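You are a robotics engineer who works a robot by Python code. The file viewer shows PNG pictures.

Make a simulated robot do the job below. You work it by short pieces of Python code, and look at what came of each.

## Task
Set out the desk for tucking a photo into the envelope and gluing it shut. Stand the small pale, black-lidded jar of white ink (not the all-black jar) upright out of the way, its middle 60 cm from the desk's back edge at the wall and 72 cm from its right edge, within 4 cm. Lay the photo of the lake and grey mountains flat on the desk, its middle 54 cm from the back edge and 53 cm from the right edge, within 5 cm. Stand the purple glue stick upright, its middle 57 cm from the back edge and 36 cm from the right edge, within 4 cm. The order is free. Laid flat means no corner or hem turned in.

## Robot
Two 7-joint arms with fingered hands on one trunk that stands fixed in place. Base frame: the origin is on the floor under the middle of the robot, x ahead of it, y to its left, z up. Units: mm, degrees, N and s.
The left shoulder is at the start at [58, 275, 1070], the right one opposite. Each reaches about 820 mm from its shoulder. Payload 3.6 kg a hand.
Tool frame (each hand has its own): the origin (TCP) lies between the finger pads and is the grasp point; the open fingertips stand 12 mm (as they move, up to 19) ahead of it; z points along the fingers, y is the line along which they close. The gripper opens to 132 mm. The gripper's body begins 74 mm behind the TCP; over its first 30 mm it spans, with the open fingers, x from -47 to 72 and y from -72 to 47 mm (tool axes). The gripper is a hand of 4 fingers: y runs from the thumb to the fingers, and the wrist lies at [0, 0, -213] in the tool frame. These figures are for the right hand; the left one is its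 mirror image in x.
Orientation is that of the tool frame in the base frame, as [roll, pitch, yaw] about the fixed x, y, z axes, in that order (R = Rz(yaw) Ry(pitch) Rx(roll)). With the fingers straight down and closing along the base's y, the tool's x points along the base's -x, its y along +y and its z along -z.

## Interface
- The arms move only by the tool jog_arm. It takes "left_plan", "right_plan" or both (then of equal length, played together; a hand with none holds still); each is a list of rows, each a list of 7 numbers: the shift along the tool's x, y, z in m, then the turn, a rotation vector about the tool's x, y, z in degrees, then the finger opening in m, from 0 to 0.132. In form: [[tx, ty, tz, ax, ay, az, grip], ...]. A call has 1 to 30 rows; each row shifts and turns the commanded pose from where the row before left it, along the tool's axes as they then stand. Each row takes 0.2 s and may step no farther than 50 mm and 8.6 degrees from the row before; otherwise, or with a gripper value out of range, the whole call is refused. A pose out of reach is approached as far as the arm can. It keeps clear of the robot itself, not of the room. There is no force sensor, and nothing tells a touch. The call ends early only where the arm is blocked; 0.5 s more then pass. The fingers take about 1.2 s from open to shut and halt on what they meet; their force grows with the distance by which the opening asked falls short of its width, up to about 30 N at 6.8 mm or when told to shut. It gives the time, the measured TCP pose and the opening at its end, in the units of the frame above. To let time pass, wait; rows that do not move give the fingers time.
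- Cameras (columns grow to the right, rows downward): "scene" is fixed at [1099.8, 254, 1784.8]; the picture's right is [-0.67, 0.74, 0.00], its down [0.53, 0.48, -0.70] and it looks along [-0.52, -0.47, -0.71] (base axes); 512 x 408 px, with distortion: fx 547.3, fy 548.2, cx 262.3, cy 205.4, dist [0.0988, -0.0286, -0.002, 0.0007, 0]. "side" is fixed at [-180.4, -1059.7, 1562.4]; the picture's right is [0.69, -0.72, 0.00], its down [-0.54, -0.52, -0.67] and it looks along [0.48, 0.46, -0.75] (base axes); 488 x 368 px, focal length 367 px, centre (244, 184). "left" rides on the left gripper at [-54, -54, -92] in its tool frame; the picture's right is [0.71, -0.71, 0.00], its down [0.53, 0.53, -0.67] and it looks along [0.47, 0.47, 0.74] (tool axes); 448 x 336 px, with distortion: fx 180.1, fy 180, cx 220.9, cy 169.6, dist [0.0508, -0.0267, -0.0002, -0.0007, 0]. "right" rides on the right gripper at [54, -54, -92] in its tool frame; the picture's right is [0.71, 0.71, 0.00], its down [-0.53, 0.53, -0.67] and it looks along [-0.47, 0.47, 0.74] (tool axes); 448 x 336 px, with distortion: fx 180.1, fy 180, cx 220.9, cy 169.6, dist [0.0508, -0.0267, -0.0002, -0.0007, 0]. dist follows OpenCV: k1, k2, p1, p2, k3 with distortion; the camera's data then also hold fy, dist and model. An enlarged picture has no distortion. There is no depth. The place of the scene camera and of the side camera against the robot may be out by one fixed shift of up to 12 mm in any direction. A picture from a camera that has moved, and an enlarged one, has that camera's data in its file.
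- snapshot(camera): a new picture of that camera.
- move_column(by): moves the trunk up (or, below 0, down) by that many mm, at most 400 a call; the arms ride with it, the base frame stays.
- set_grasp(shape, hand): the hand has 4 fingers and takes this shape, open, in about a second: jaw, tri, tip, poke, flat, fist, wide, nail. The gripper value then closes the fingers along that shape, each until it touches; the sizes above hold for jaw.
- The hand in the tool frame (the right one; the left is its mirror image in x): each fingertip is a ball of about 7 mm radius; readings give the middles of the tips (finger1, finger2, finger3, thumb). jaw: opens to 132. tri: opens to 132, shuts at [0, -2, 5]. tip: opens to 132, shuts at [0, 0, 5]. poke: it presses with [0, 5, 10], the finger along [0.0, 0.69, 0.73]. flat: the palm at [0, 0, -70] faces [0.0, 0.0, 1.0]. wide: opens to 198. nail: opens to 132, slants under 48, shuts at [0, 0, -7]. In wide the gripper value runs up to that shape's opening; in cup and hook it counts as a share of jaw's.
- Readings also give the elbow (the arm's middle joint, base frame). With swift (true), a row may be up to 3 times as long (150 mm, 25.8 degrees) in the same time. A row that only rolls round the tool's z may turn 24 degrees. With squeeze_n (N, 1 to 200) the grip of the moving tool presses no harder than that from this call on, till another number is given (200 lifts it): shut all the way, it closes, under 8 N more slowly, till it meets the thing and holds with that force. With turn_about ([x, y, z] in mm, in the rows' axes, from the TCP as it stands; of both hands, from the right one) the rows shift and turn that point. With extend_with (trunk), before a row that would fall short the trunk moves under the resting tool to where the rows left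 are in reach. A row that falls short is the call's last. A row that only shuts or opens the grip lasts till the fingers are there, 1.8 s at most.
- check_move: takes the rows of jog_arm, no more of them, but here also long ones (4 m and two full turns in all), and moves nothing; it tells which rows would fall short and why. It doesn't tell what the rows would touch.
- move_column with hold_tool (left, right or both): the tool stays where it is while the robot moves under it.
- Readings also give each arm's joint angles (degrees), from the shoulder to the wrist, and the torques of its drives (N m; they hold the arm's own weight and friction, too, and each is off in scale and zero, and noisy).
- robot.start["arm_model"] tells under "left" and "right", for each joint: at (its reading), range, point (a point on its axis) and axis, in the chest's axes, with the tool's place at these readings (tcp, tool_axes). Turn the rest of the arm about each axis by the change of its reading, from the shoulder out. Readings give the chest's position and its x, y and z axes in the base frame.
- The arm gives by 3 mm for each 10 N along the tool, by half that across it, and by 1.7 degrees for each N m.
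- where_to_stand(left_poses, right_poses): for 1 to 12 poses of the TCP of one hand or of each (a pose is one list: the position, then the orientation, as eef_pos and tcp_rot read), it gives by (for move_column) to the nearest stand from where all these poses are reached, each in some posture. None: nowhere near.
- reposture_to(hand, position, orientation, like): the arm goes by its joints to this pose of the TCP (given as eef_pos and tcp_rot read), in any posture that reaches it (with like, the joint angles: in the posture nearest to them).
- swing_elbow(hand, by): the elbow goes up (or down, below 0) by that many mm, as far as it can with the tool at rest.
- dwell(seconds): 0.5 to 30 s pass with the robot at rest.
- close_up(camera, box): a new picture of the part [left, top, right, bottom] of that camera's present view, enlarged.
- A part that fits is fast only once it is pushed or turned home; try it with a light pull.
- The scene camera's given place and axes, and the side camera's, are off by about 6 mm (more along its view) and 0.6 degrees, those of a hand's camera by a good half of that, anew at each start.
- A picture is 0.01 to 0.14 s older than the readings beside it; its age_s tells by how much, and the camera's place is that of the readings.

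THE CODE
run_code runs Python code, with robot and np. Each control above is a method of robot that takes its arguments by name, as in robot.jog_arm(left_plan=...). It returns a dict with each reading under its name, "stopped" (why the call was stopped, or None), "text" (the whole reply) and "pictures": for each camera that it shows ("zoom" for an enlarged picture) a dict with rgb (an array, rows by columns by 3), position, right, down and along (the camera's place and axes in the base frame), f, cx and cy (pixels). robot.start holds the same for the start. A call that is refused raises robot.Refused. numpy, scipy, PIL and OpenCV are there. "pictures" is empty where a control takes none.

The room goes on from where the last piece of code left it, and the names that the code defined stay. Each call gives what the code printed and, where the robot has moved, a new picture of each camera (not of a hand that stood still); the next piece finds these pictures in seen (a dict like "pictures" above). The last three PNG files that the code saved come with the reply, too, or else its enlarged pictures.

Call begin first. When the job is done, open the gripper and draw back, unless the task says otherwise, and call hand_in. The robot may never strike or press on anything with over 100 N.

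Request:
begin()

```text
The code runs in /workdir/runs/start0.
time_s: 0.0
left_eef_pos: [417.7, -25.1, 986.7]
left_tcp_rot: [-180.0, 0.0, -179.9]
left_gripper_width: 131.7
left_shape: jaw
left_fingertips: [[-73.1, 0.4, 5.3], [0.6, 73.2, 4.6], [73.5, 0.3, 4.9], [0.2, -72.5, 5.3]]
left_joint angles: [104.6, 22.6, -62.4, 83.5, -80.0, 102.2, -5.2]
left_joint torques: [17.03, 3.68, 3.95, -0.27, 0.13, 0.03, -0.14]
left_elbow: [364.0, 250.5, 1137.6]
right_eef_pos: [286.5, -395.8, 1011.7]
right_tcp_rot: [180.0, 0.0, -180.0]
right_gripper_width: 131.9
right_shape: jaw
right_fingertips: [[71.6, 0.2, 4.2], [-0.5, 72.4, 5.1], [-72.2, 0.5, 5.1], [0.9, -72.9, 4.4]]
right_joint angles: [16.6, 104.9, 18.5, 126.7, -59.1, 103.8, 136.4]
right_joint torques: [5.22, 9.16, 4.69, -2.55, 0.26, 0.08, -0.07]
right_elbow: [75.5, -579.2, 1143.8]
trunk travel left (down, up): [-325.0, 351.0]
chest position: [17.1, -0.2, 1048.5]
chest axes: [[0.9969, 0.0002, -0.0787], [-0.0002, 1.0, 0.0001], [0.0787, 0.0, 0.9969]]
at 0 s; pictures: scene, right, left, side
```

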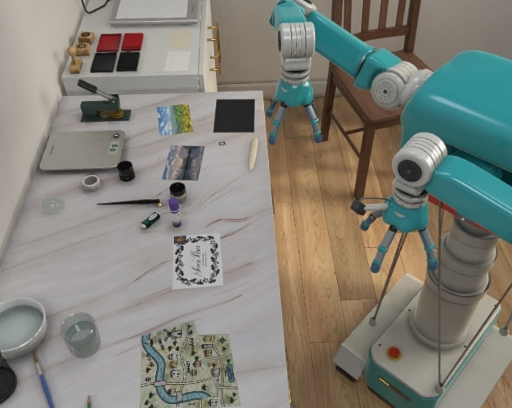

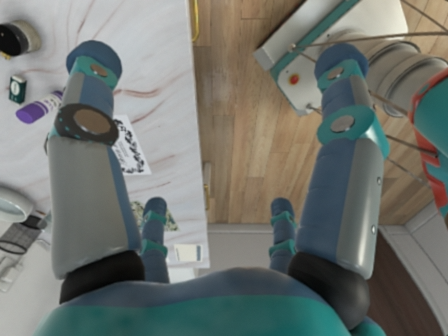

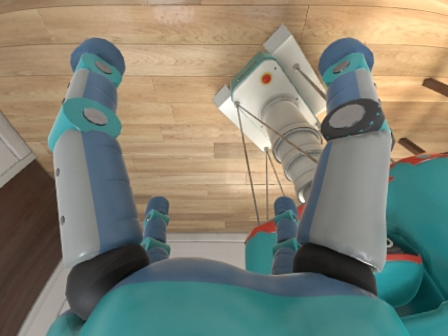

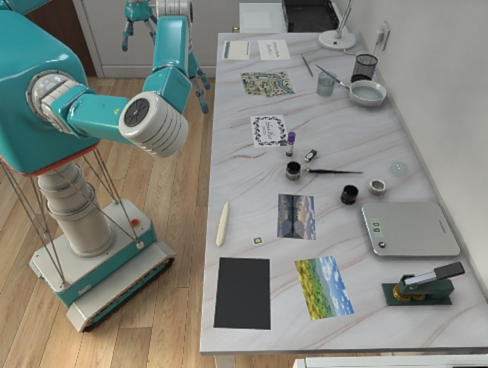

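```python
import json
from PIL import Image
print({k:v for k,v in robot.start.items() if k not in('pictures','text')})
for k,p in robot.start['pictures'].items():
    print(k,{a:b for a,b in p.items() if a!='rgb'})
r=robot.close_up(camera='scene',box=[90,130,230,240])
r=robot.close_up(camera='side',box=[240,110,400,250])
```

```text
{'stopped': None, 'time_s': 0.0, 'left_eef_pos': [417.7, -25.1, 986.7], 'left_tcp_rot': [-180.0, 0.0, -179.9], 'left_gripper_width': 131.7, 'left_shape': 'jaw', 'left_fingertips': [[-73.1, 0.4, 5.3], [0.6, 73.2, 4.6], [73.5, 0.3, 4.9], [0.2, -72.5, 5.3]], 'left_joint angles': [104.6, 22.6, -62.4, 83.5, -80.0, 102.2, -5.2], 'left_joint torques': [17.03, 3.68, 3.95, -0.27, 0.13, 0.03, -0.14], 'left_elbow': [364.0, 250.5, 1137.6], 'right_eef_pos': [286.5, -395.8, 1011.7], 'right_tcp_rot': [180.0, 0.0, -180.0], 'right_gripper_width': 131.9, 'right_shape': 'jaw', 'right_fingertips': [[71.6, 0.2, 4.2], [-0.5, 72.4, 5.1], [-72.2, 0.5, 5.1], [0.9, -72.9, 4.4]], 'right_joint angles': [16.6, 104.9, 18.5, 126.7, -59.1, 103.8, 136.4], 'right_joint torques': [5.22, 9.16, 4.69, -2.55, 0.26, 0.08, -0.07], 'right_elbow': [75.5, -579.2, 1143.8], 'trunk travel left (down, up)': [-325.0, 351.0], 'chest position': [17.1, -0.2, 1048.5], 'chest axes': [[0.9969, 0.0002, -0.0787], [-0.0002, 1.0, 0.0001], [0.0787, 0.0, 0.9969]], 'arm_model': {'left': {'at': [104.64, 22.62, -62.39, 83.53, -79.99, 102.16, -5.24], 'range': [[-66.0, 170.0], [-23.0, 147.0], [-147.0, 147.0], [2.0, 144.0], [-164.0, 164.0], [-115.0, 115.0], [-172.0, 172.0]], 'point': [[19.1, 214.6, 1.4], [38.5, 275.2, 25.5], [128.6, 276.7, 50.7], [337.9, 251.6, 115.0], [372.6, 165.6, 142.1], [386.8, -25.0, 184.6], [391.2, -25.0, 129.8]], 'axis': [[0.0002, -0.9554, -0.2955], [-0.2535, -0.2859, 0.9241], [-0.963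, -0.0161, -0.2691], [0.2672, -0.1907, -0.9446], [-0.0726, 0.9735, -0.2171], [0.9927, 0.0915, 0.0783], [-0.0786, 0.0001, 0.9969]], 'slides': [False, False, False, False, False, False, False], 'tcp': [403.6, -25.0, -27.6], 'tool_axes': [[-0.9969, -0.0003, -0.0786], [-0.0003, 1.0, -0.0001], [0.0786, -0.0001, -0.9969]]}, 'right': {'at': [16.64, 104.9, 18.54, 126.73, -59.14, 103.78, 136.45], 'range': [[-66.0, 170.0], [-23.0, 147.0], [-147.0, 147.0], [2.0, 144.0], [-164.0, 164.0], [-115.0, 115.0], [-172.0, 172.0]], 'point': [[19.1, -214.5, 1.5], [24.8, -282.3, 2.3], [25.9, -372.7, 26.5], [52.1, -579.0, 99.2], [126.4, -533.9, 141.6], [253.3, -396.0, 198.3], [257.6, -396.0, 143.5]], 'axis': [[-0.0002, -0.9553, 0.2956], [-0.9579, -0.0846, -0.2743], [0.0112, -0.9659, 0.2588], [-0.5766, 0.2052, 0.7909], [0.6481, 0.7043, 0.2897], [-0.7229, 0.6886, -0.0571], [0.0785, -0.0003, -0.9969]], 'slides': [False, False, False, False, False, False, False], 'tcp': [270.0, -396.1, -13.9], 'tool_axes': [[-0.9969, -0.0006, -0.0785], [-0.0005, 1.0, -0.0003], [0.0785, -0.0003, -0.9969]]}}}
scene {'position': array([1099.8,  254. , 1784.8]), 'right': array([-0.6722,  0.7404,  0.    ]), 'down': array([ 0.5292,  0.4805, -0.6994]), 'along': array([-0.5178, -0.4701, -0.7148]), 'f': 547.3, 'cx': 262.3, 'cy': 205.4, 'fy': 548.2, 'dist': array([ 0.0988, -0.0286, -0.002 ,  0.0007,  0.    ]), 'model': 'radial', 'age_s': 0.038}
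right {'position': array([ 231.5, -452.1, 1103.1]), 'right': array([-7.077e-01,  7.065e-01,  4.000e-04]), 'down': array([0.5258, 0.5264, 0.6681]), 'along': array([ 0.4718,  0.4731, -0.744 ]), 'f': 180.1, 'cx': 220.9, 'cy': 169.6, 'fy': 180.0, 'dist': array([ 0.0508, -0.0267, -0.0002, -0.0007,  0.    ]), 'model': 'radial', 'age_s': 0.055}
left {'position': array([ 473. ,  -77.8, 1078.4]), 'right': array([-7.073e-01, -7.069e-01, -1.000e-04]), 'down': array([-0.5259,  0.526 ,  0.6683]), 'along': array([-0.4724,  0.4728, -0.7439]), 'f': 180.1, 'cx': 220.9, 'cy': 169.6, 'fy': 180.0, 'dist': array([ 0.0508, -0.0267, -0.0002, -0.0007,  0.    ]), 'model': 'radial', 'age_s': 0.032}
side {'position': array([ -180.4, -1059.7,  1562.4]), 'right': array([ 0.6927, -0.7212,  0.    ]), 'down': array([-0.538 , -0.5167, -0.666 ]), 'along': array([ 0.4803,  0.4614, -0.7459]), 'f': 366.9, 'cx': 244.0, 'cy': 184.0, 'age_s': 0.056}
at 0 s; pictures: 002_zoom.png, 003_zoom.png
```

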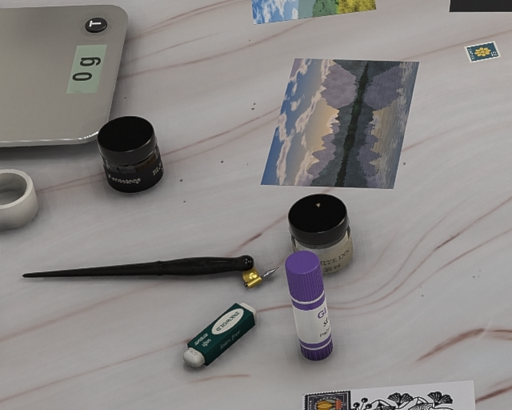

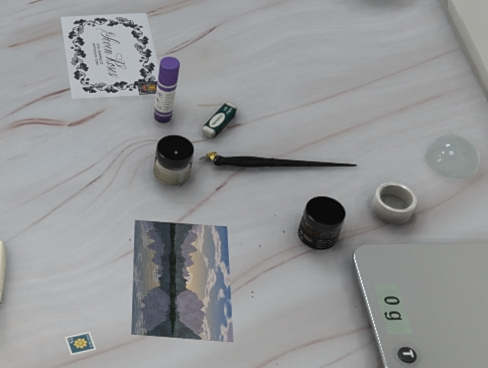

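```python
import cv2
def ray(p,u,v):
    f=p['f']; fy=p.get('fy',f)
    if 'dist' in p and p['dist'] is not None:
        K=np.array([[f,0,p['cx']],[0,fy,p['cy']],[0,0,1.]])
        x,y=cv2.undistortPoints(np.array([[[u,v]]],float),K,np.array(p['dist'],float)).ravel()
    else:
        x,y=(u-p['cx'])/f,(v-p['cy'])/fy
    d=np.array(p['along'])+x*np.array(p['right'])+y*np.array(p['down'])
    return np.array(p['position'],float),d/np.linalg.norm(d)
def onz(p,u,v,z):
    o,d=ray(p,u,v); return o+d*(z-o[2])/d[2]
def proj(p,P):
    q=np.array(P,float)-np.array(p['position'])
    c=np.array([q@np.array(p['right']),q@np.array(p['down']),q@np.array(p['along'])])
    x,y=c[0]/c[2],c[1]/c[2]
    if 'dist' in p and p['dist'] is not None:
        k1,k2,p1,p2,k3=p['dist']; r2=x*x+y*y; s=1+k1*r2+k2*r2*r2+k3*r2**3
        x,y=x*s+2*p1*x*y+p2*(r2+2*x*x),y*s+p1*(r2+2*y*y)+2*p2*x*y
    return np.array([p['cx']+p['f']*x,p['cy']+p.get('fy',p['f'])*y])
def tri(obs):
    A=np.zeros((3,3));b=np.zeros(3);R=[]
    for p,u,v in obs:
        o,d=ray(p,u,v);M=np.eye(3)-np.outer(d,d);A+=M;b+=M@o;R.append((o,M))
    X=np.linalg.solve(A,b)
    return X,[round(float(np.linalg.norm(M@(X-o))),1) for o,M in R]
np.set_printoptions(precision=1,suppress=True)
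S0=robot.start['pictures']
def zoom(cam,box):
    r=robot.close_up(camera=cam,box=box); return r['pictures']['zoom']
def save(p,name,s=1):
    im=Image.fromarray(np.array(p['rgb']).astype(np.uint8))
    if s!=1: im=im.resize((int(im.width*s),int(im.height*s)),Image.BICUBIC)
    im.save(name)
save(S0['scene'],'a.png',2.5);save(S0['side'],'b.png',2.5)
zs1=zoom('scene',[90,130,230,240]); zd1=zoom('side',[240,110,400,250])
print({k:v for k,v in zs1.items() if k!='rgb'},zs1['rgb'].shape)
print({k:v for k,v in zd1.items() if k!='rgb'},zd1['rgb'].shape)
```

```text
{'position': array([1099.8,  254. , 1784.8]), 'right': array([-0.7,  0.7,  0. ]), 'down': array([ 0.5,  0.5, -0.7]), 'along': array([-0.5, -0.5, -0.7]), 'f': 2021.4, 'cx': 630.9, 'cy': 279.4, 'age_s': 0.038} (410, 512, 3)
{'position': array([ -180.4, -1059.7,  1562.4]), 'right': array([ 0.7, -0.7,  0. ]), 'down': array([-0.5, -0.5, -0.7]), 'along': array([ 0.5,  0.5, -0.7]), 'f': 964.3, 'cx': 44.2, 'cy': 194.5, 'age_s': 0.056} (368, 488, 3)
at 0 s; pictures: a.png, b.png
```

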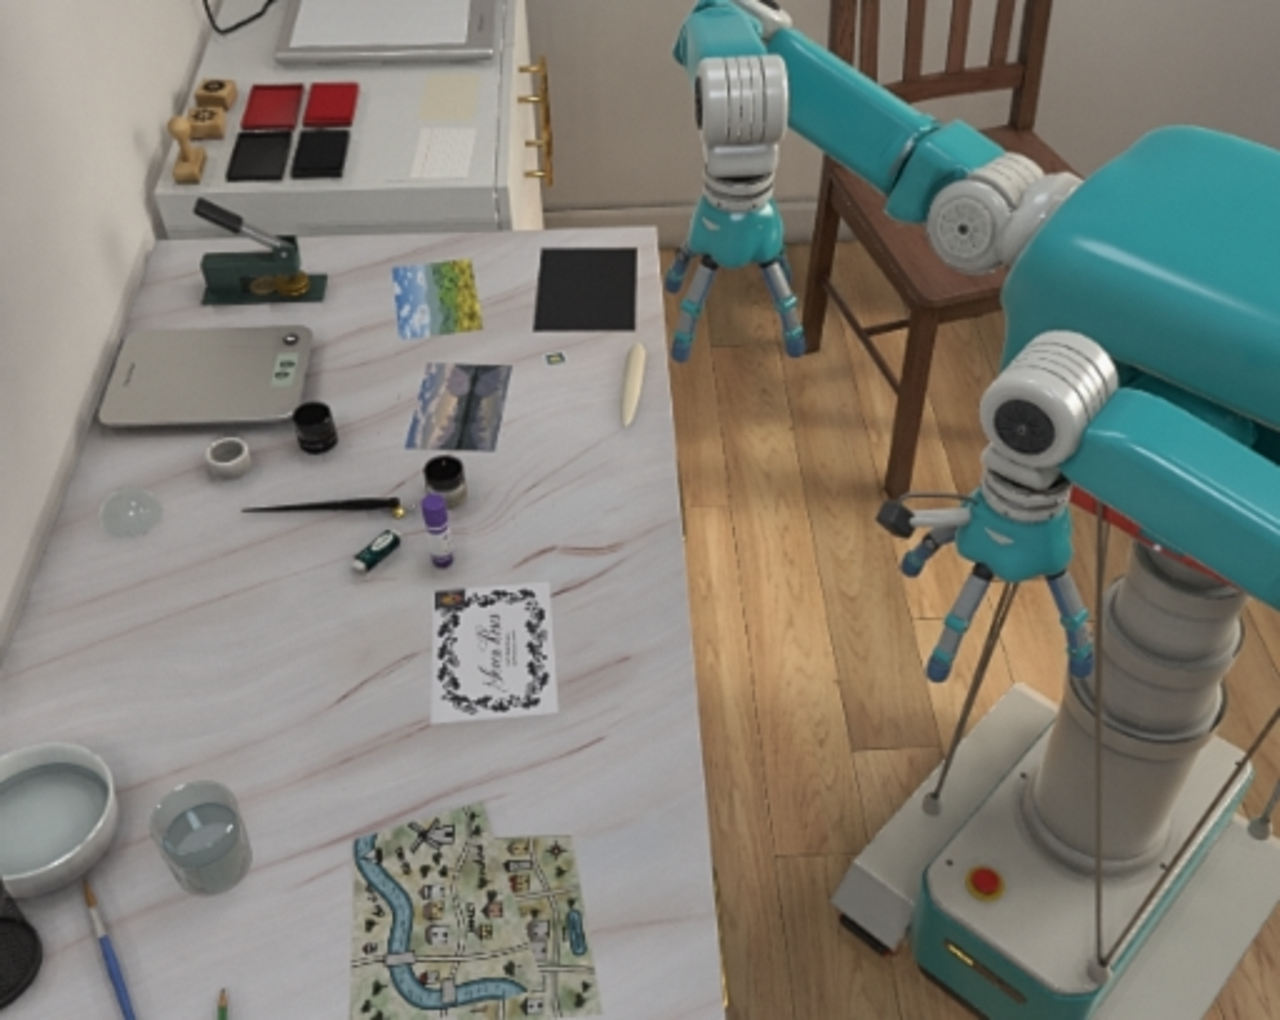

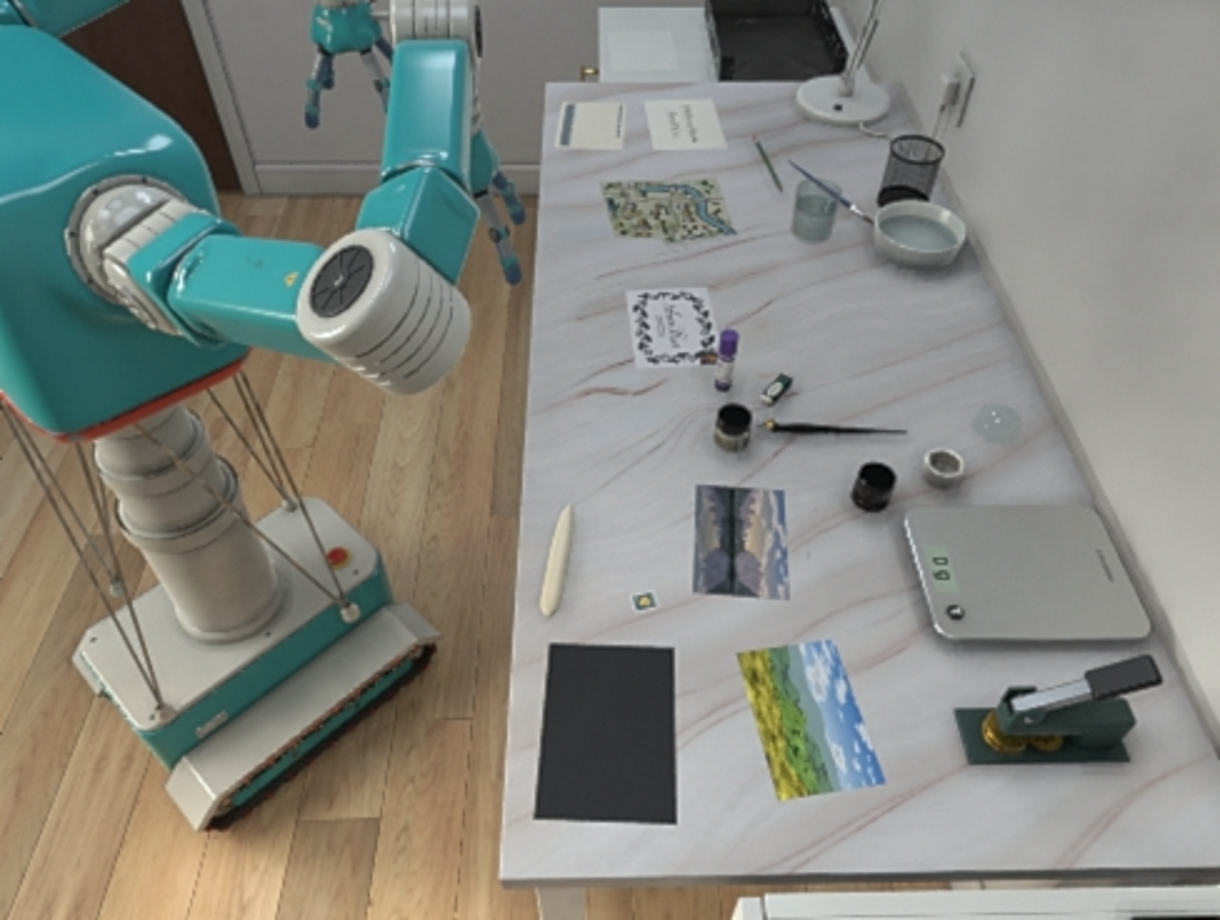

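```python
sc=S0['scene'];sd=S0['side']
def c(U,V): return ((U+.5)/2.5-.5,(V+.5)/2.5-.5)
pairs={'deskFR':((657,227),(501,880)),
'blk1':((541,249),(677,823)),'blk2':((637,248),(534,818)),'blk3':((636,330),(549,644)),'blk4':((534,330),(675,647)),
'g1':((391,267),(886,783)),'g2':((472,259),(779,799)),'g3':((483,330),(737,653)),'g4':((400,339),(832,640)),
'e1':((435,587),(720,366)),'e2':((549,583),(637,367)),'e3':((557,712),(626,289)),'e4':((430,722),(708,287)),
'stamp':((555,358),(644,601)),'pen':((243,511),(907,432))}
for k,(a,b) in pairs.items():
    print(k,*tri([(sc,*c(*a)),(sd,*c(*b))]))
zp={'p1':((295,58),(233,342)),'p2':((419,62),(132,334)),'p3':((393,188),(135,220)),'p4':((261,184),(227,226)),'jarlid':((318,212),(175,149)),'gluetop':((302,262),(170,62)),'blkjar':((125,135),(324,211))}
for k,(a,b) in zp.items():
    print(k,*tri([(zs1,*a),(zd1,*b)]))
z1=zoom('scene',[20,70,160,180]);z2=zoom('side',[350,250,488,368]);z3=zoom('side',[170,260,300,368])
```

```text
deskFR [ -63.6 -808.3  727.4] [5.2, 5.2]
blk1 [  78.4 -886.7  729.3] [5.1, 5.1]
blk2 [  -7.3 -791.6  730.8] [4.1, 4.1]
blk3 [ 123.9 -672.7  733.6] [4.8, 4.8]
blk4 [ 209.3 -767.5  733.8] [6.6, 6.6]
g1 [  238.6 -1001.8   730.4] [6.0, 6.0]
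g2 [ 157.1 -938.4  730.6] [7.4, 7.4]
g3 [ 249.1 -817.   731.1] [6.6, 6.6]
g4 [ 328.9 -878.8  731.2] [6.2, 6.2]
e1 [ 570.6 -535.   737. ] [3.3, 3.3]
e2 [ 491.1 -454.8  737. ] [5.9, 5.9]
e3 [ 600.2 -332.7  739.6] [5.5, 5.5]
e4 [ 686.4 -414.   738. ] [6.1, 6.1]
stamp [ 229.4 -708.3  734.1] [4.9, 4.9]
pen [ 635.6 -775.7  733.7] [7.9, 7.9]
p1 [ 337.2 -818.7  731.1] [7.0, 7.0]
p2 [ 273.6 -738.6  731.6] [6.8, 6.8]
p3 [ 391.6 -642.8  733. ] [6.6, 6.6]
p4 [ 455.7 -722.5  732.4] [7.3, 7.3]
jarlid [ 474.1 -628.5  775.8] [6.8, 6.8]
gluetop [ 542.8 -559.8  822.1] [6.9, 6.9]
blkjar [ 513.5 -802.3  773.4] [6.7, 6.7]
at 0 s; pictures: 006_zoom.png, 007_zoom.png, 008_zoom.png
```

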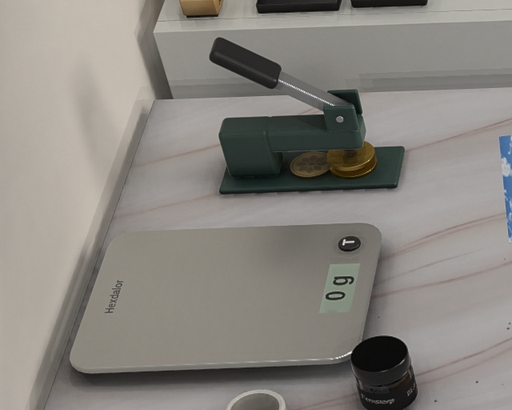

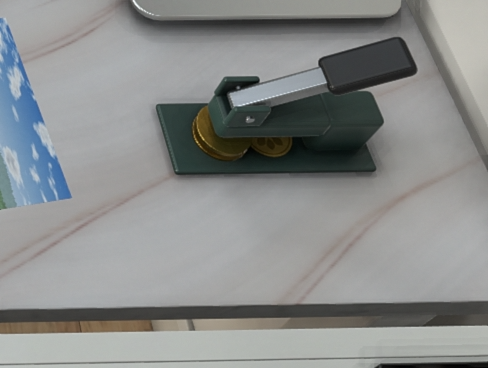

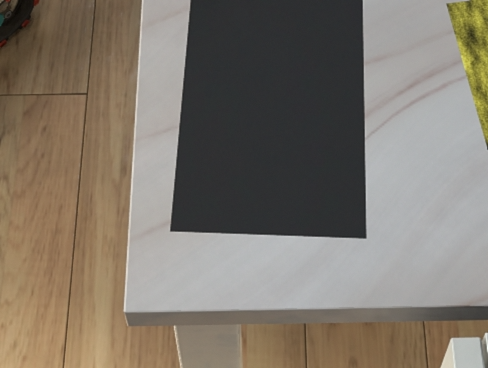

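```python
Z=733
print('scene')
for n,(U,V) in {'FR':(657,227),'BR':(157,240),'F2':(724,1010),'B2':(0,668),'B1':(78,455)}.items(): print(n,onz(sc,*c(U,V),Z))
print('BR',onz(z1,154,100,Z),onz(z1,50,410,Z))
print('side')
for n,(U,V) in {'FR':(501,880),'FL':(546,83),'BL':(900,82),'R2':(1215,870),'B2':(1215,768),'B1':(1095,505)}.items(): print(n,onz(sd,*c(U,V),Z))
print(onz(z3,125,312,Z),onz(z2,487,303,Z),onz(z2,487,160,Z),onz(z2,414,15,Z))
```

```text
scene
FR [ -61.7 -799.7  733. ]
BR [  407.  -1259.5   733. ]
F2 [706.3 -31.5 733. ]
B2 [ 909.6 -762.3  733. ]
B1 [ 700.2 -971.7  733. ]
BR [  409.  -1258.4   733. ] [ 691.9 -969.9  733. ]
side
FR [ -60.8 -813.7  733. ]
FL [967.9 215.5 733. ]
BL [1441.6 -271.8  733. ]
R2 [  373.5 -1253.9   733. ]
B2 [  467.  -1219.6   733. ]
B1 [  693.8 -1000.3   733. ]
[ -60.7 -813.5  733. ] [  377.6 -1256.6   733. ] [  484.2 -1217.8   733. ] [  571.2 -1127.3   733. ]
at 0 s; pictures: none, as the robot has not moved
```

```python
from scipy.spatial.transform import Rotation as Rot
ST={'r':robot.start}
def Rm(rpy): return Rot.from_euler('xyz',rpy,degrees=True).as_matrix()
def down(yaw=0): return Rot.from_euler('z',yaw,degrees=True).as_matrix()@np.diag([-1.,1,-1])
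def pose(h='right'):
    r=ST['r']; return np.array(r[h+'_eef_pos'],float),Rm(r[h+'_tcp_rot'])
GR={'right':0.132,'left':0.132}
def rows_to(p0,R0,p1,R1,g,step=30,astep=7):
    rv=Rot.from_matrix(R0.T@R1).as_rotvec()
    n=int(max(1,np.ceil(np.linalg.norm(p1-p0)/step),np.ceil(np.degrees(np.linalg.norm(rv))/astep)))
    rows=[];R=R0.copy();dR=Rot.from_rotvec(rv/n).as_matrix()
    for i in range(n):
        t=R.T@((p1-p0)/n)/1000
        rows.append([*map(float,t),*map(float,np.degrees(rv/n)),float(g)]);R=R@dR
    return rows
def rep(r,h='right'):
    print('t',r['time_s'],'pos',r[h+'_eef_pos'],'rot',r[h+'_tcp_rot'],'w',r[h+'_gripper_width'],'stopped',r['stopped'],'q',r[h+'_joint angles'])
def jog(rows,h='right',**kw):
    for i in range(0,len(rows),30):
        r=robot.jog_arm(**{h+'_plan':rows[i:i+30]},**kw); ST['r']=r
        if r['stopped']: print(r['text']); break
    GR[h]=rows[-1][6]; rep(r,h); return r
def go(p,R=None,g=None,h='right',step=30,**kw):
    p0,R0=pose(h)
    return jog(rows_to(p0,R0,np.array(p,float),R0 if R is None else R,GR[h] if g is None else g,step),h,**kw)
def grip(g,h='right',n=1,**kw): return jog([[0,0,0,0,0,0,g]]*n,h,**kw)
def snap(cam): return robot.snapshot(camera=cam)['pictures'][cam]
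p0,R0=pose()
print(robot.check_move(right_plan=rows_to(p0,R0,np.array([380,-700,960.]),down(0),0.132))['text'])
r=go([380,-700,960],down(0))
print(r['text'])
H1=snap('right');save(H1,'a.png',2.5)
```

```text
every row is in reach
right fingertips at the last pose, as now bent (base frame): [[307.0, -701.0, 956.0], [379.0, -629.0, 956.0], [451.0, -701.0, 956.0], [379.0, -774.0, 956.0]]
t 3.3 pos [379.3, -701.1, 959.8] rot [180.0, 0.0, -179.9] w 131.9 stopped None q [-45.3, 129.1, 17.7, 52.8, -41.9, 81.9, 58.6]
time_s: 3.3
left_eef_pos: [417.9, -25.2, 986.2]
left_tcp_rot: [-180.0, -0.1, -179.9]
left_gripper_width: 131.7
left_shape: jaw
left_fingertips: [[-73.1, 0.4, 5.3], [0.6, 73.2, 4.6], [73.5, 0.3, 4.9], [0.2, -72.5, 5.3]]
left_joint angles: [104.8, 22.6, -62.3, 83.4, -79.9, 102.2, -5.3]
left_joint torques: [17.3, 3.3, 4.38, 0.0, 0.15, 0.1, -0.03]
left_elbow: [358.8, 246.6, 1134.4]
right_eef_pos: [379.3, -701.1, 959.8]
right_tcp_rot: [180.0, 0.0, -179.9]
right_gripper_width: 131.9
right_shape: jaw
right_fingertips: [[71.6, 0.2, 4.2], [-0.5, 72.4, 5.1], [-72.2, 0.5, 5.1], [0.9, -72.9, 4.4]]
right_joint angles: [-45.3, 129.1, 17.7, 52.8, -41.9, 81.9, 58.6]
right_joint torques: [8.39, 5.89, 2.74, -4.54, 0.2, 0.11, -0.07]
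right_elbow: [142.1, -531.9, 1196.7]
right joints allow a turn about the tool's z of: [130.0, -230.0]
trunk travel left (down, up): [-325.0, 351.0]
chest position: [17.8, -0.5, 1047.7]
chest axes: [[0.9968, 0.0001, -0.0795], [-0.0001, 1.0, 0.0001], [0.0795, -0.0001, 0.9968]]
at 3 s; pictures: scene, right, side, a.png
```

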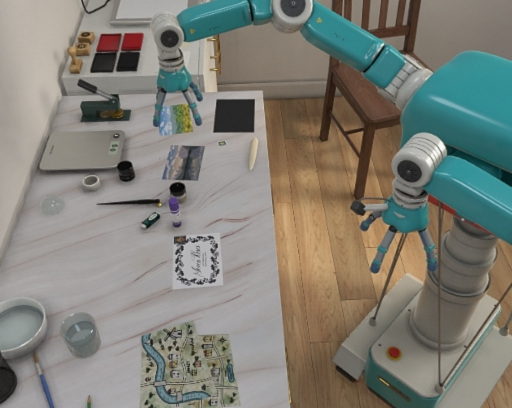

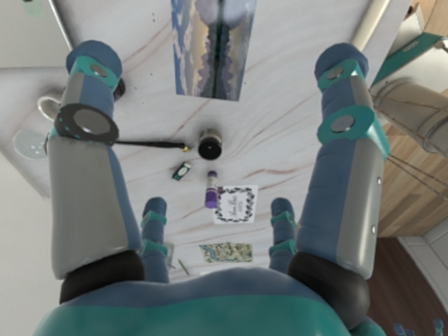

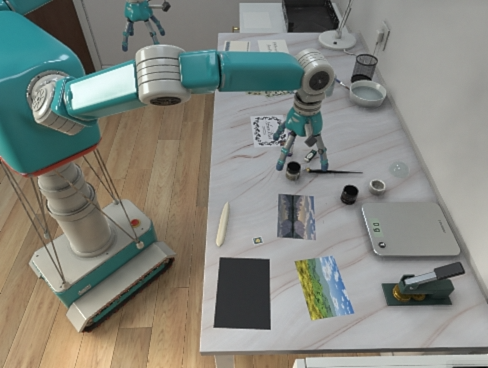

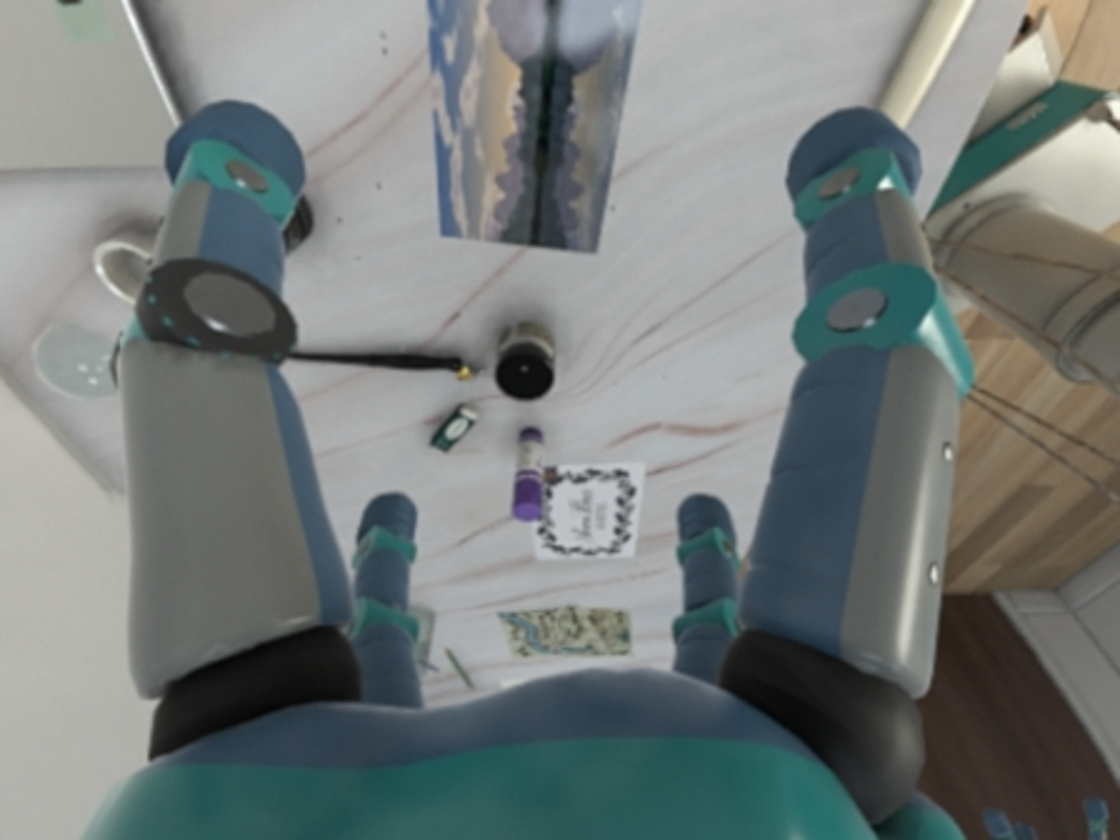

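```python
A1=zoom('right',[150,80,290,230]); save(A1,'a.png',2)
r=go([440,-660,880],down(0))
B0=snap('right'); save(B0,'b.png',2.5)
A2=zoom('right',[150,20,300,230]); save(A2,'c.png',2)
print(A1['rgb'].shape,A2['rgb'].shape)
```

```text
t 4.6 pos [439.2, -658.0, 880.7] rot [180.0, 0.0, -180.0] w 131.9 stopped None q [-65.9, 140.0, 24.2, 50.5, -29.8, 70.6, 60.6]
(333, 448, 3) (333, 448, 3)
at 5 s; pictures: scene, right, side, a.png, b.png, c.png
```

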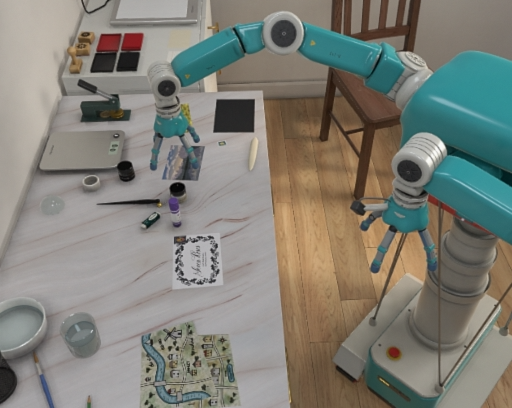

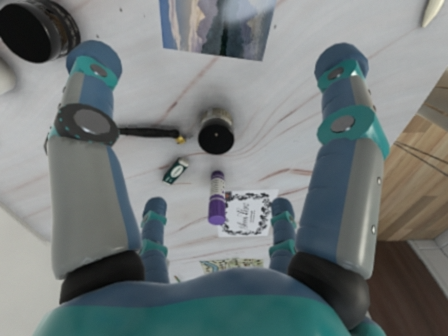

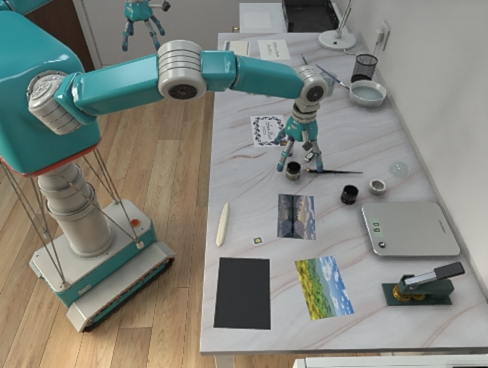

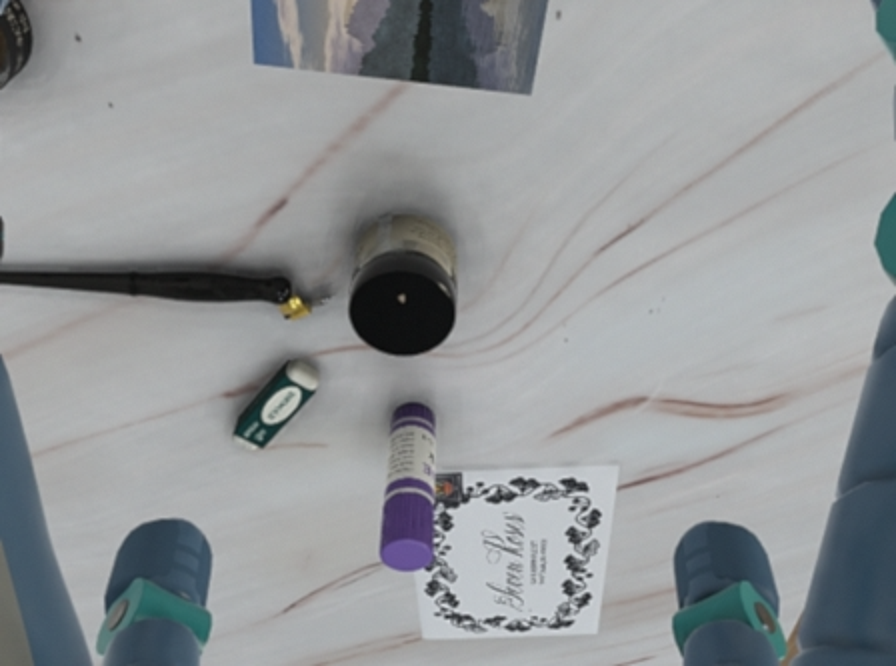

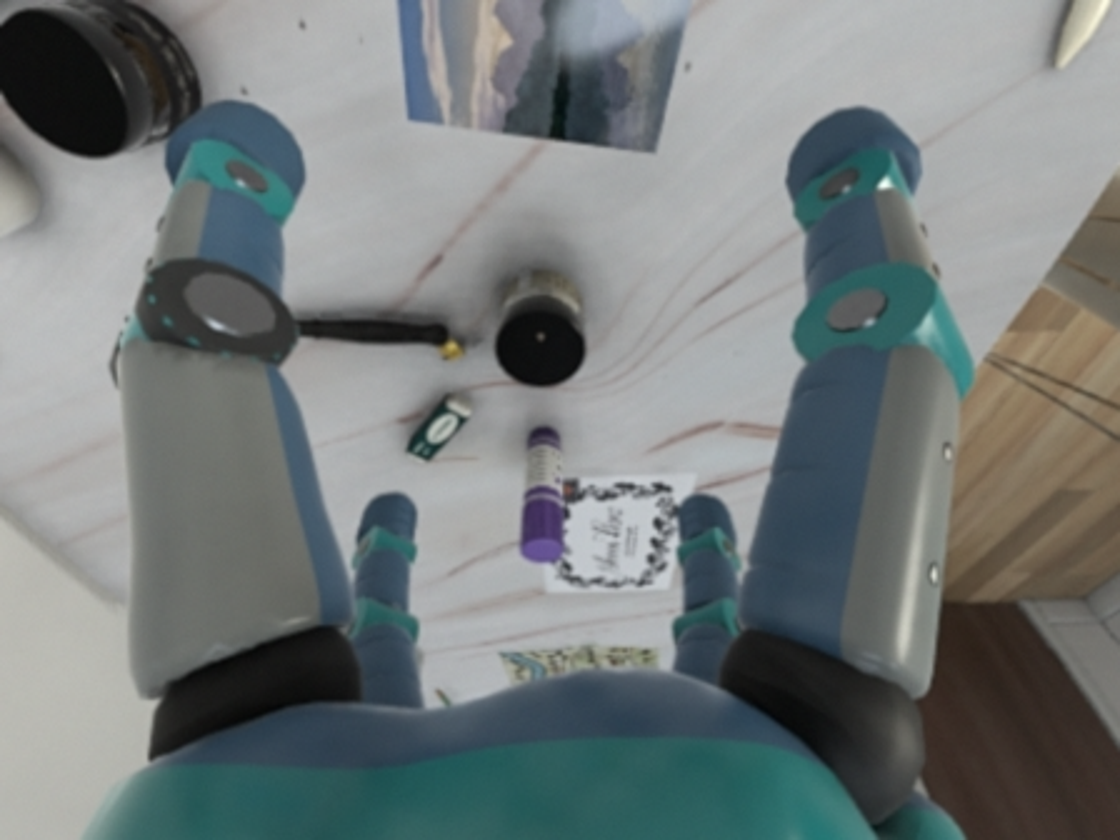

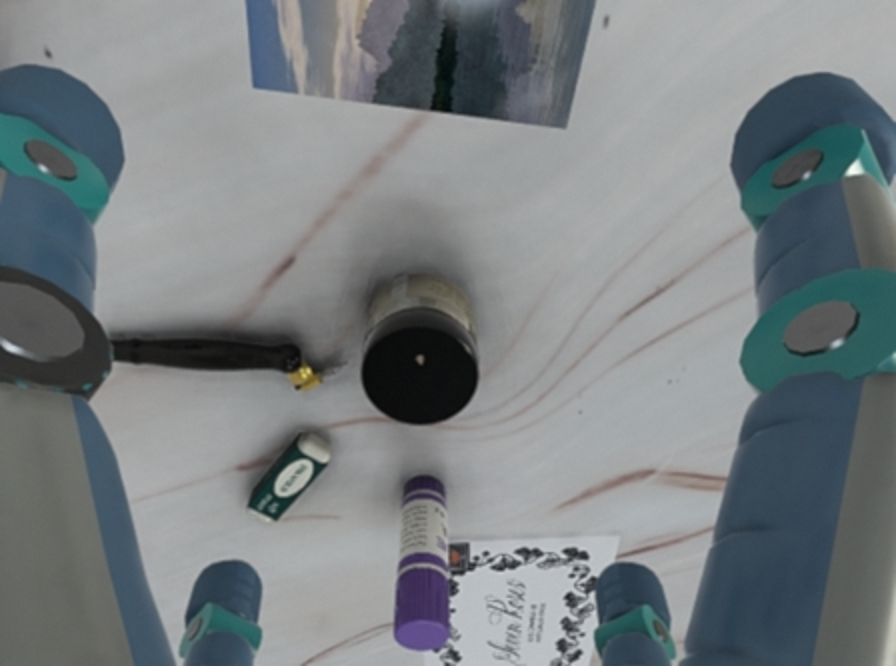

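```python
def c2(U,V): return ((U+.5)/2-.5,(V+.5)/2-.5)
ft={'p4':((254,64),(253,87)),'p3':((532,95),(566,128)),'dot':((402,298),(420,359)),'lid':((402,310),(420,374)),'gtop':((406,553),(422,634)),'e2':((619,464),(618,535)),'speck':((78,38),(48,52)),'speck2':((558,15),(606,21))}
for k,(a,b) in ft.items():
    ob=[(A1,*c2(*a)),(A2,*c2(*b))]
    print(k,*tri(ob),'z733',onz(*ob[0],733),onz(*ob[1],733))
    if k in zp: print('   all',*tri(ob+[(zs1,*zp[k][0]),(zd1,*zp[k][1])]))
for z in (770,775,780): print(z,onz(A1,*c2(402,310),z),onz(A2,*c2(420,374),z), np.linalg.norm(onz(A2,*c2(362,372),z)-onz(A2,*c2(479,376),z)))
for z in (815,820,825): print(z,onz(A1,*c2(406,553),z),onz(A2,*c2(422,634),z), np.linalg.norm(onz(A2,*c2(395,634),z)-onz(A2,*c2(449,634),z)))
AM=robot.start['arm_model']
def fk(q,h='right',r=None):
    m=AM[h]; r=r or ST['r']; R=np.eye(3);t=np.zeros(3);pts=[]
    for i in range(7):
        a=np.array(m['axis'][i]);a/=np.linalg.norm(a);p=np.array(m['point'][i])
        pts.append(R@p+t)
        Ri=Rot.from_rotvec(a*np.radians(q[i]-m['at'][i])).as_matrix()
        t=t+R@(p-Ri@p);R=R@Ri
    C=np.array(r['chest axes']).T;c0=np.array(r['chest position'])
    return c0+C@(R@np.array(m['tcp'])+t),C@R@np.array(m['tool_axes']).T,[c0+C@p for p in pts]
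print(fk(ST['r']['right_joint angles'])[0],ST['r']['right_eef_pos'],fk(ST['r']['right_joint angles'])[2][3],ST['r']['right_elbow'])
from scipy.optimize import least_squares
def ik(p,R,q0,h='right',w=0.02):
    lim=np.array(AM[h]['range']);mid=lim.mean(1);half=(lim[:,1]-lim[:,0])/2
    def f(q):
        P,RR,_=fk(q,h)
        return np.r_[P-p,300*Rot.from_matrix(RR.T@R).as_rotvec(),1.0*((q-mid)/half)**3]
    s=least_squares(f,np.clip(q0,lim[:,0]+1,lim[:,1]-1),bounds=(lim[:,0],lim[:,1]))
    return s.x,np.linalg.norm(s.fun[:6]),fk(s.x,h)[2][3]
for P in ([474,-628,755],[494,-344,755],[364,-731,745],[400,-520,745],[260,-620,800],[543,-560,800],[440,-660,880]):
    for q0 in ([16,105,18,126,-59,103,136],[60,40,40,60,60,80,0],[60,60,60,60,-90,80,100]):
        print(P,*ik(np.array(P,float),down(0),np.array(q0,float)))
```

```text
p4 [ 448.3 -731.7  757.5] [0.5, 0.5] z733 [ 459. -730.  733.] [ 455.  -733.4  733. ]
   all [ 455.6 -727.7  732.8] [3.9, 5.7, 11.2, 4.7]
p3 [ 385.5 -653.3  757.9] [0.2, 0.2] z733 [ 390.6 -644.8  733. ] [ 385.4 -646.2  733. ]
   all [ 389.3 -644.6  732.8] [1.3, 4.2, 6.6, 7.3]
dot [ 461.2 -645.1  802.1] [0.3, 0.3] z733 [ 499.1 -614.9  733. ] [ 491.6 -617.   733. ]
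lid [ 466.3 -640.4  800.3] [0.4, 0.4] z733 [ 504.2 -610.1  733. ] [ 497.6 -611.3  733. ]
gtop [ 529.6 -576.9  846.4] [0.3, 0.3] z733 [ 643.2 -478.2  733. ] [ 657.5 -454.5  733. ]
e2 [ 485.1 -467.8  753.2] [0.3, 0.3] z733 [ 495.6 -448.6  733. ] [ 494.5 -444.9  733. ]
speck [ 485.1 -780.7  756.4] [0.5, 0.5] z733 [ 498.4 -782.9  733. ] [ 495.3 -787.7  733. ]
speck2 [ 360.8 -667.8  758.4] [0.4, 0.4] z733 [ 364.  -660.6  733. ] [ 357.6 -661.9  733. ]
770 [ 483.4 -627.   770. ] [ 480.3 -627.1  770. ] 47.70739027398913
775 [ 480.6 -629.3  775. ] [ 478.  -629.2  775. ] 46.53290996197551
780 [ 477.8 -631.6  780. ] [ 475.7 -631.3  780. ] 45.3584296499621
815 [ 561.3 -549.6  815. ] [ 564.7 -543.   815. ] 26.2824572809444
820 [ 556.3 -554.   820. ] [ 559.1 -548.4  820. ] 25.45126002348269
825 [ 551.3 -558.3  825. ] [ 553.4 -553.8  825. ] 24.62006276602066
[ 439.1 -659.7  883.6] [439.2, -658.0, 880.7] [ 202.9 -509.3 1168.7] [201.7, -508.1, 1168.6]
[474, -628, 755] [ 63.4  80.  -78.9  58.8 -75.1  70.7  80.1] 0.0006549189258084975 [ 208.6 -553.2 1056. ]
[474, -628, 755] [ 80.6  26.1 110.5  58.6  98.6  83.6  19.3] 0.0010213333211735844 [ 352.4 -367.7 1004. ]
[474, -628, 755] [ 63.4  80.  -78.9  58.8 -75.1  70.7  80.1] 0.0006549708516573665 [ 208.6 -553.2 1056. ]
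[494, -344, 755] [ 78.   67.8 -86.7  94.3 -88.3  69.5 132.3] 0.0019345106962554938 [ 274.7 -504.2 1067.9]
[494, -344, 755] [105.7 -13.8 129.4  93.7  91.   70.9  30.2] 0.004604550981063122 [ 331.9 -123.5 1062.4]
[494, -344, 755] [ 78.   67.8 -86.7  94.3 -88.3  69.5 132.3] 0.0019343948714333251 [ 274.7 -504.2 1067.9]
[364, -731, 745] [ 44.2  91.1 -69.2  56.8 -67.4  66.8  62.4] 0.000603066902023605 [ 138.2 -582.2 1061.3]
[364, -731, 745] [ 72.4  40.6 113.9  56.7 101.1  84.2   4.7] 0.0012046220214682636 [ 311.9 -448.3  992.6]
[364, -731, 745] [ 44.2  91.1 -69.2  56.8 -67.4  66.8  62.4] 0.0006030649349465484 [ 138.2 -582.2 1061.3]
[400, -520, 745] [ 52.8  92.8 -70.8  99.7 -86.5  64.3 109.4] 0.001008662020313693 [ 144.9 -579.1 1081.2]
[400, -520, 745] [ 90.4   4.5 118.4  99.5  99.8  79.1   1.1] 0.0013519518661766598 [ 365.6 -238.7 1017.2]
[400, -520, 745] [ 52.8  92.8 -70.8  99.7 -86.5  64.3 109.4] 0.0010086924635166327 [ 144.9 -579.1 1081.2]
[260, -620, 800] [-36.7  82.2  33.8 104.6 -93.4  85.2  89.9] 0.0023675545343782804 [ -26.8 -590.5 1038.5]
[260, -620, 800] [ 94.   28.3 119.  107.6  91.2  77.8 -27. ] 0.001025495886767867 [ 361.5 -356.  1074.5]
[260, -620, 800] [-36.7  82.2  33.8 104.6 -93.4  85.2  89.9] 0.0023676469794433742 [ -26.8 -590.5 1038.5]
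[543, -560, 800] [ 77.1  70.7 -85.7  52.9 -74.8  76.7  86.5] 0.0009230744224949065 [ 263.2 -514.6 1071.6]
[543, -560, 800] [ 87.7  21.5 108.6  52.8  93.7  86.   32.2] 0.0011009549988139947 [ 365.3 -332.5 1034.8]
[543, -560, 800] [ 77.1  70.7 -85.7  52.9 -74.8  76.7  86.5] 0.0009231401995616794 [ 263.2 -514.6 1071.6]
[440, -660, 880] [ 77.4  92.5 -83.6  63.4 -72.3  82.8  76.4] 0.001405239477831269 [ 167.7 -565.7 1120.4]
[440, -660, 880] [ 96.9  35.  112.7  63.2  80.5  87.1  12.4] 0.0014717582150426223 [ 350.3 -384.9 1102.7]
[440, -660, 880] [ 77.4  92.5 -83.6  63.4 -72.4  82.8  76.4] 0.0014051299399196737 [ 167.7 -565.7 1120.3]
at 5 s; pictures: none, as the robot has not moved
```

```python
r=go([380,-620,1000],down(0))
q,e,el=ik(np.array([400,-600,1000.]),down(0),np.array([77,92,-84,63,-72,83,76.]))
print(q,e,el)
q0=np.array(r['right_joint angles'])
for a in np.linspace(0,1,9):
    P,RR,pts=fk(q0+(q-q0)*a); print(P,RR[:,2],pts[3])
```

```text
t 6.0 pos [380.7, -622.2, 998.7] rot [180.0, 0.0, -180.0] w 131.9 stopped None q [-17.1, 126.6, 8.0, 74.3, -51.7, 85.2, 77.0]
[ 96.9 103.  -84.7  81.4 -73.7  98.4  89.3] 0.002973370526774996 [ 116.6 -568.7 1162.5]
[ 379.3 -621.6 1000.7] [-0. -0. -1.] [ 103.4 -534.4 1219.9]
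[ 359.5 -642.6 1009.3] [ 0. -0. -1.] [  81.9 -543.9 1214. ]
[ 345.3 -655.4 1007.7] [ 0.  0. -1.] [  67.2 -553.5 1202.4]
[ 339.1 -659.9  999.7] [ 0.  0. -1.] [  60.4 -562.3 1187.8]
[ 341.4 -656.7  989.7] [ 0.   0.1 -1. ] [  61.7 -569.4 1173.2]
[ 351.2 -647.1  981.9] [ 0.   0.1 -1. ] [  70.2 -574.  1161.5]
[ 366.1 -632.8  979.7] [ 0.   0.1 -1. ] [  83.9 -575.6 1154.9]
[ 383.3 -616.4  985.4] [ 0.   0.1 -1. ] [ 100.4 -573.8 1155. ]
[ 400. -600. 1000.] [ 0. -0. -1.] [ 116.6 -568.7 1162.5]
at 6 s; pictures: scene, right, side
```

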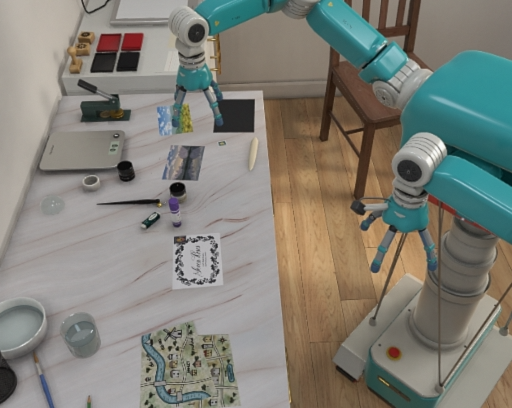

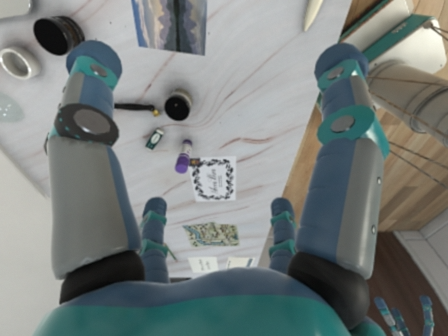

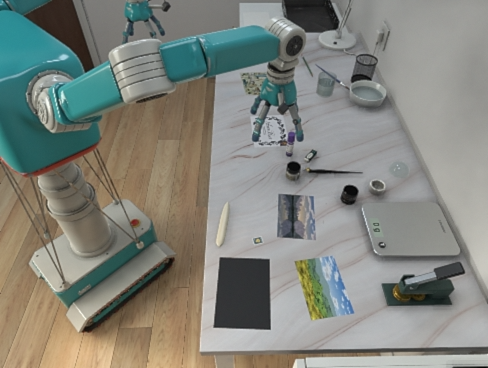

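```python
r=robot.reposture_to(hand='right',position=[400,-600,1000],orientation=[180,0,180],like=[float(x) for x in q]);ST['r']=r;rep(r)
r=go([340,-760,880],down(0))
C0=snap('right');C1=zoom('right',[130,70,320,260]);save(C1,'a.png',2)
r=go([500,-600,900],down(0))
D0=snap('right');D1=zoom('right',[130,0,320,200]);save(D1,'b.png',2)
```

```text
t 10.3 pos [399.1, -599.0, 998.6] rot [179.9, -0.1, -180.0] w 131.9 stopped None q [97.5, 103.1, -85.0, 81.4, -73.6, 98.8, 89.3]
t 12.2 pos [341.8, -760.9, 881.4] rot [180.0, 0.1, -179.9] w 131.9 stopped None q [76.2, 101.7, -94.2, 54.1, -63.1, 80.4, 55.3]
t 14.3 pos [499.9, -599.3, 900.4] rot [-179.9, 0.1, -180.0] w 131.9 stopped None q [92.5, 83.5, -96.8, 60.4, -69.4, 83.9, 83.2]
at 14 s; pictures: scene, right, side, a.png, b.png
```

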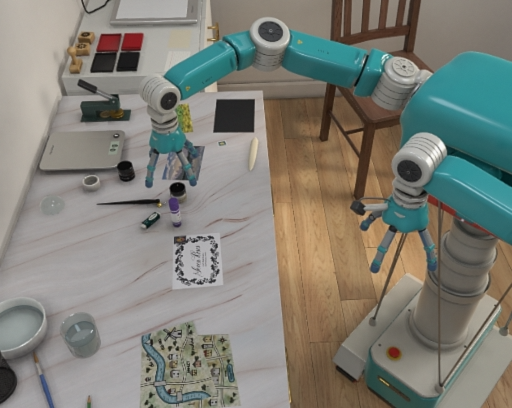

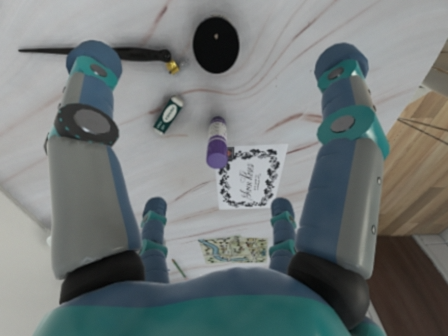

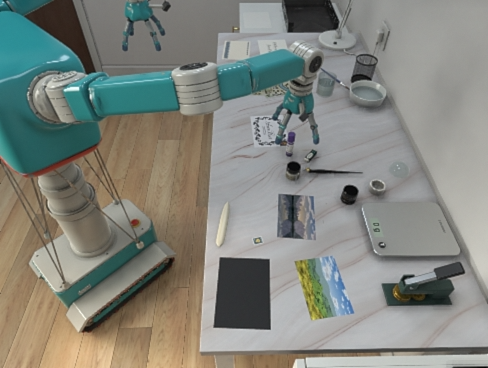

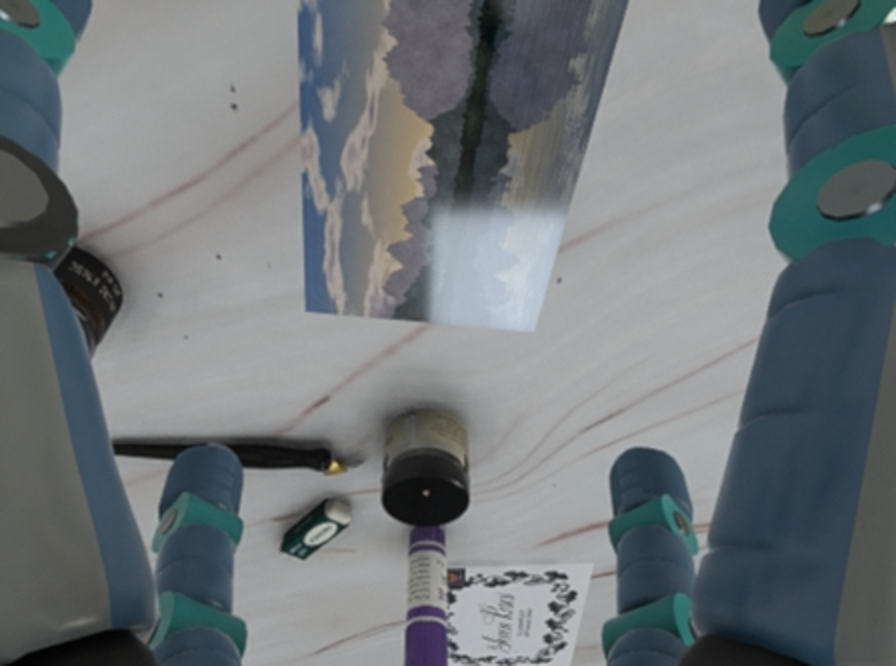

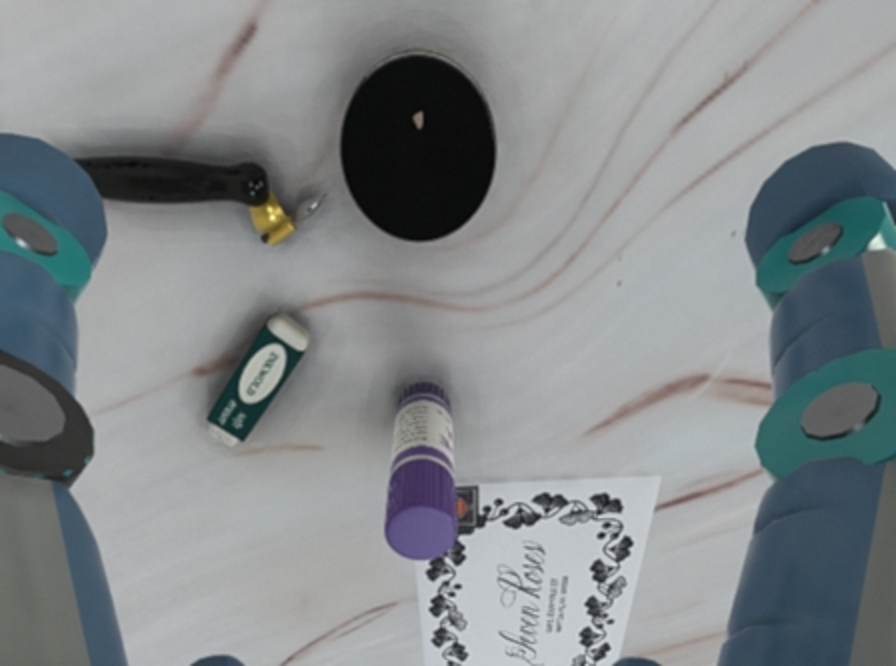

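```python
F={'p4':[(A1,254,64),(A2,253,87),(C1,305,311)],'p3':[(A1,532,95),(A2,566,128),(C1,535,331)],
'dot':[(A1,402,298),(A2,420,359),(C1,426,492),(D1,419,120)],
'e2':[(A1,619,464),(A2,618,535),(C1,593,563),(D1,661,476)],
'gtop':[(A1,406,553),(A2,422,634),(D1,421,532)],
'knot':[(A1,277,207),(A2,285,264),(C1,321,401),(D1,246,33)],
'speck':[(A1,78,38),(A2,48,52),(C1,160,295)],'speck2':[(A1,558,15),(A2,606,21),(C1,559,281)],
'nib':[(A1,330,298),(A2,347,361),(D1,327,193)],
'sp3':[(A1,566,340),(A2,581,412),(D1,619,283)],
}
X={}
for k,o in F.items():
    X[k],e=tri([(p,*c2(u,v)) for p,u,v in o]);print(k,X[k],e)
zl=X['dot'][2]
pts=np.array([onz(D1,*c2(u,v),zl) for u,v in [(342,150),(495,150),(418,55),(418,240)]])
print(pts,pts.mean(0))
```

```text
p4 [ 448.6 -731.8  757.1] [0.3, 0.7, 0.5]
p3 [ 385.3 -653.1  757.7] [0.3, 0.1, 0.3]
dot [ 463.2 -643.4  798.9] [0.6, 0.6, 0.6, 0.5]
e2 [ 484.1 -469.8  756.3] [1.1, 0.8, 0.9, 1.0]
gtop [ 537.7 -569.3  838.8] [0.9, 0.5, 0.4]
knot [ 488.5 -691.3  756.8] [0.7, 0.7, 0.6, 0.7]
speck [ 484.9 -780.7  757.3] [0.2, 0.8, 0.6]
speck2 [ 360.7 -667.7  758.1] [0.5, 0.4, 0.1]
nib [ 502.7 -649.4  762.4] [2.3, 1.7, 1.0]
sp3 [ 450.2 -553.7  754.4] [0.7, 0.6, 0.3]
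[[ 482.5 -652.8  798.9]
 [ 453.7 -624.   798.9]
 [ 454.2 -652.   798.9]
 [ 483.9 -623.4  798.9]] [ 468.6 -638.1  798.9]
at 14 s; pictures: none, as the robot has not moved
```

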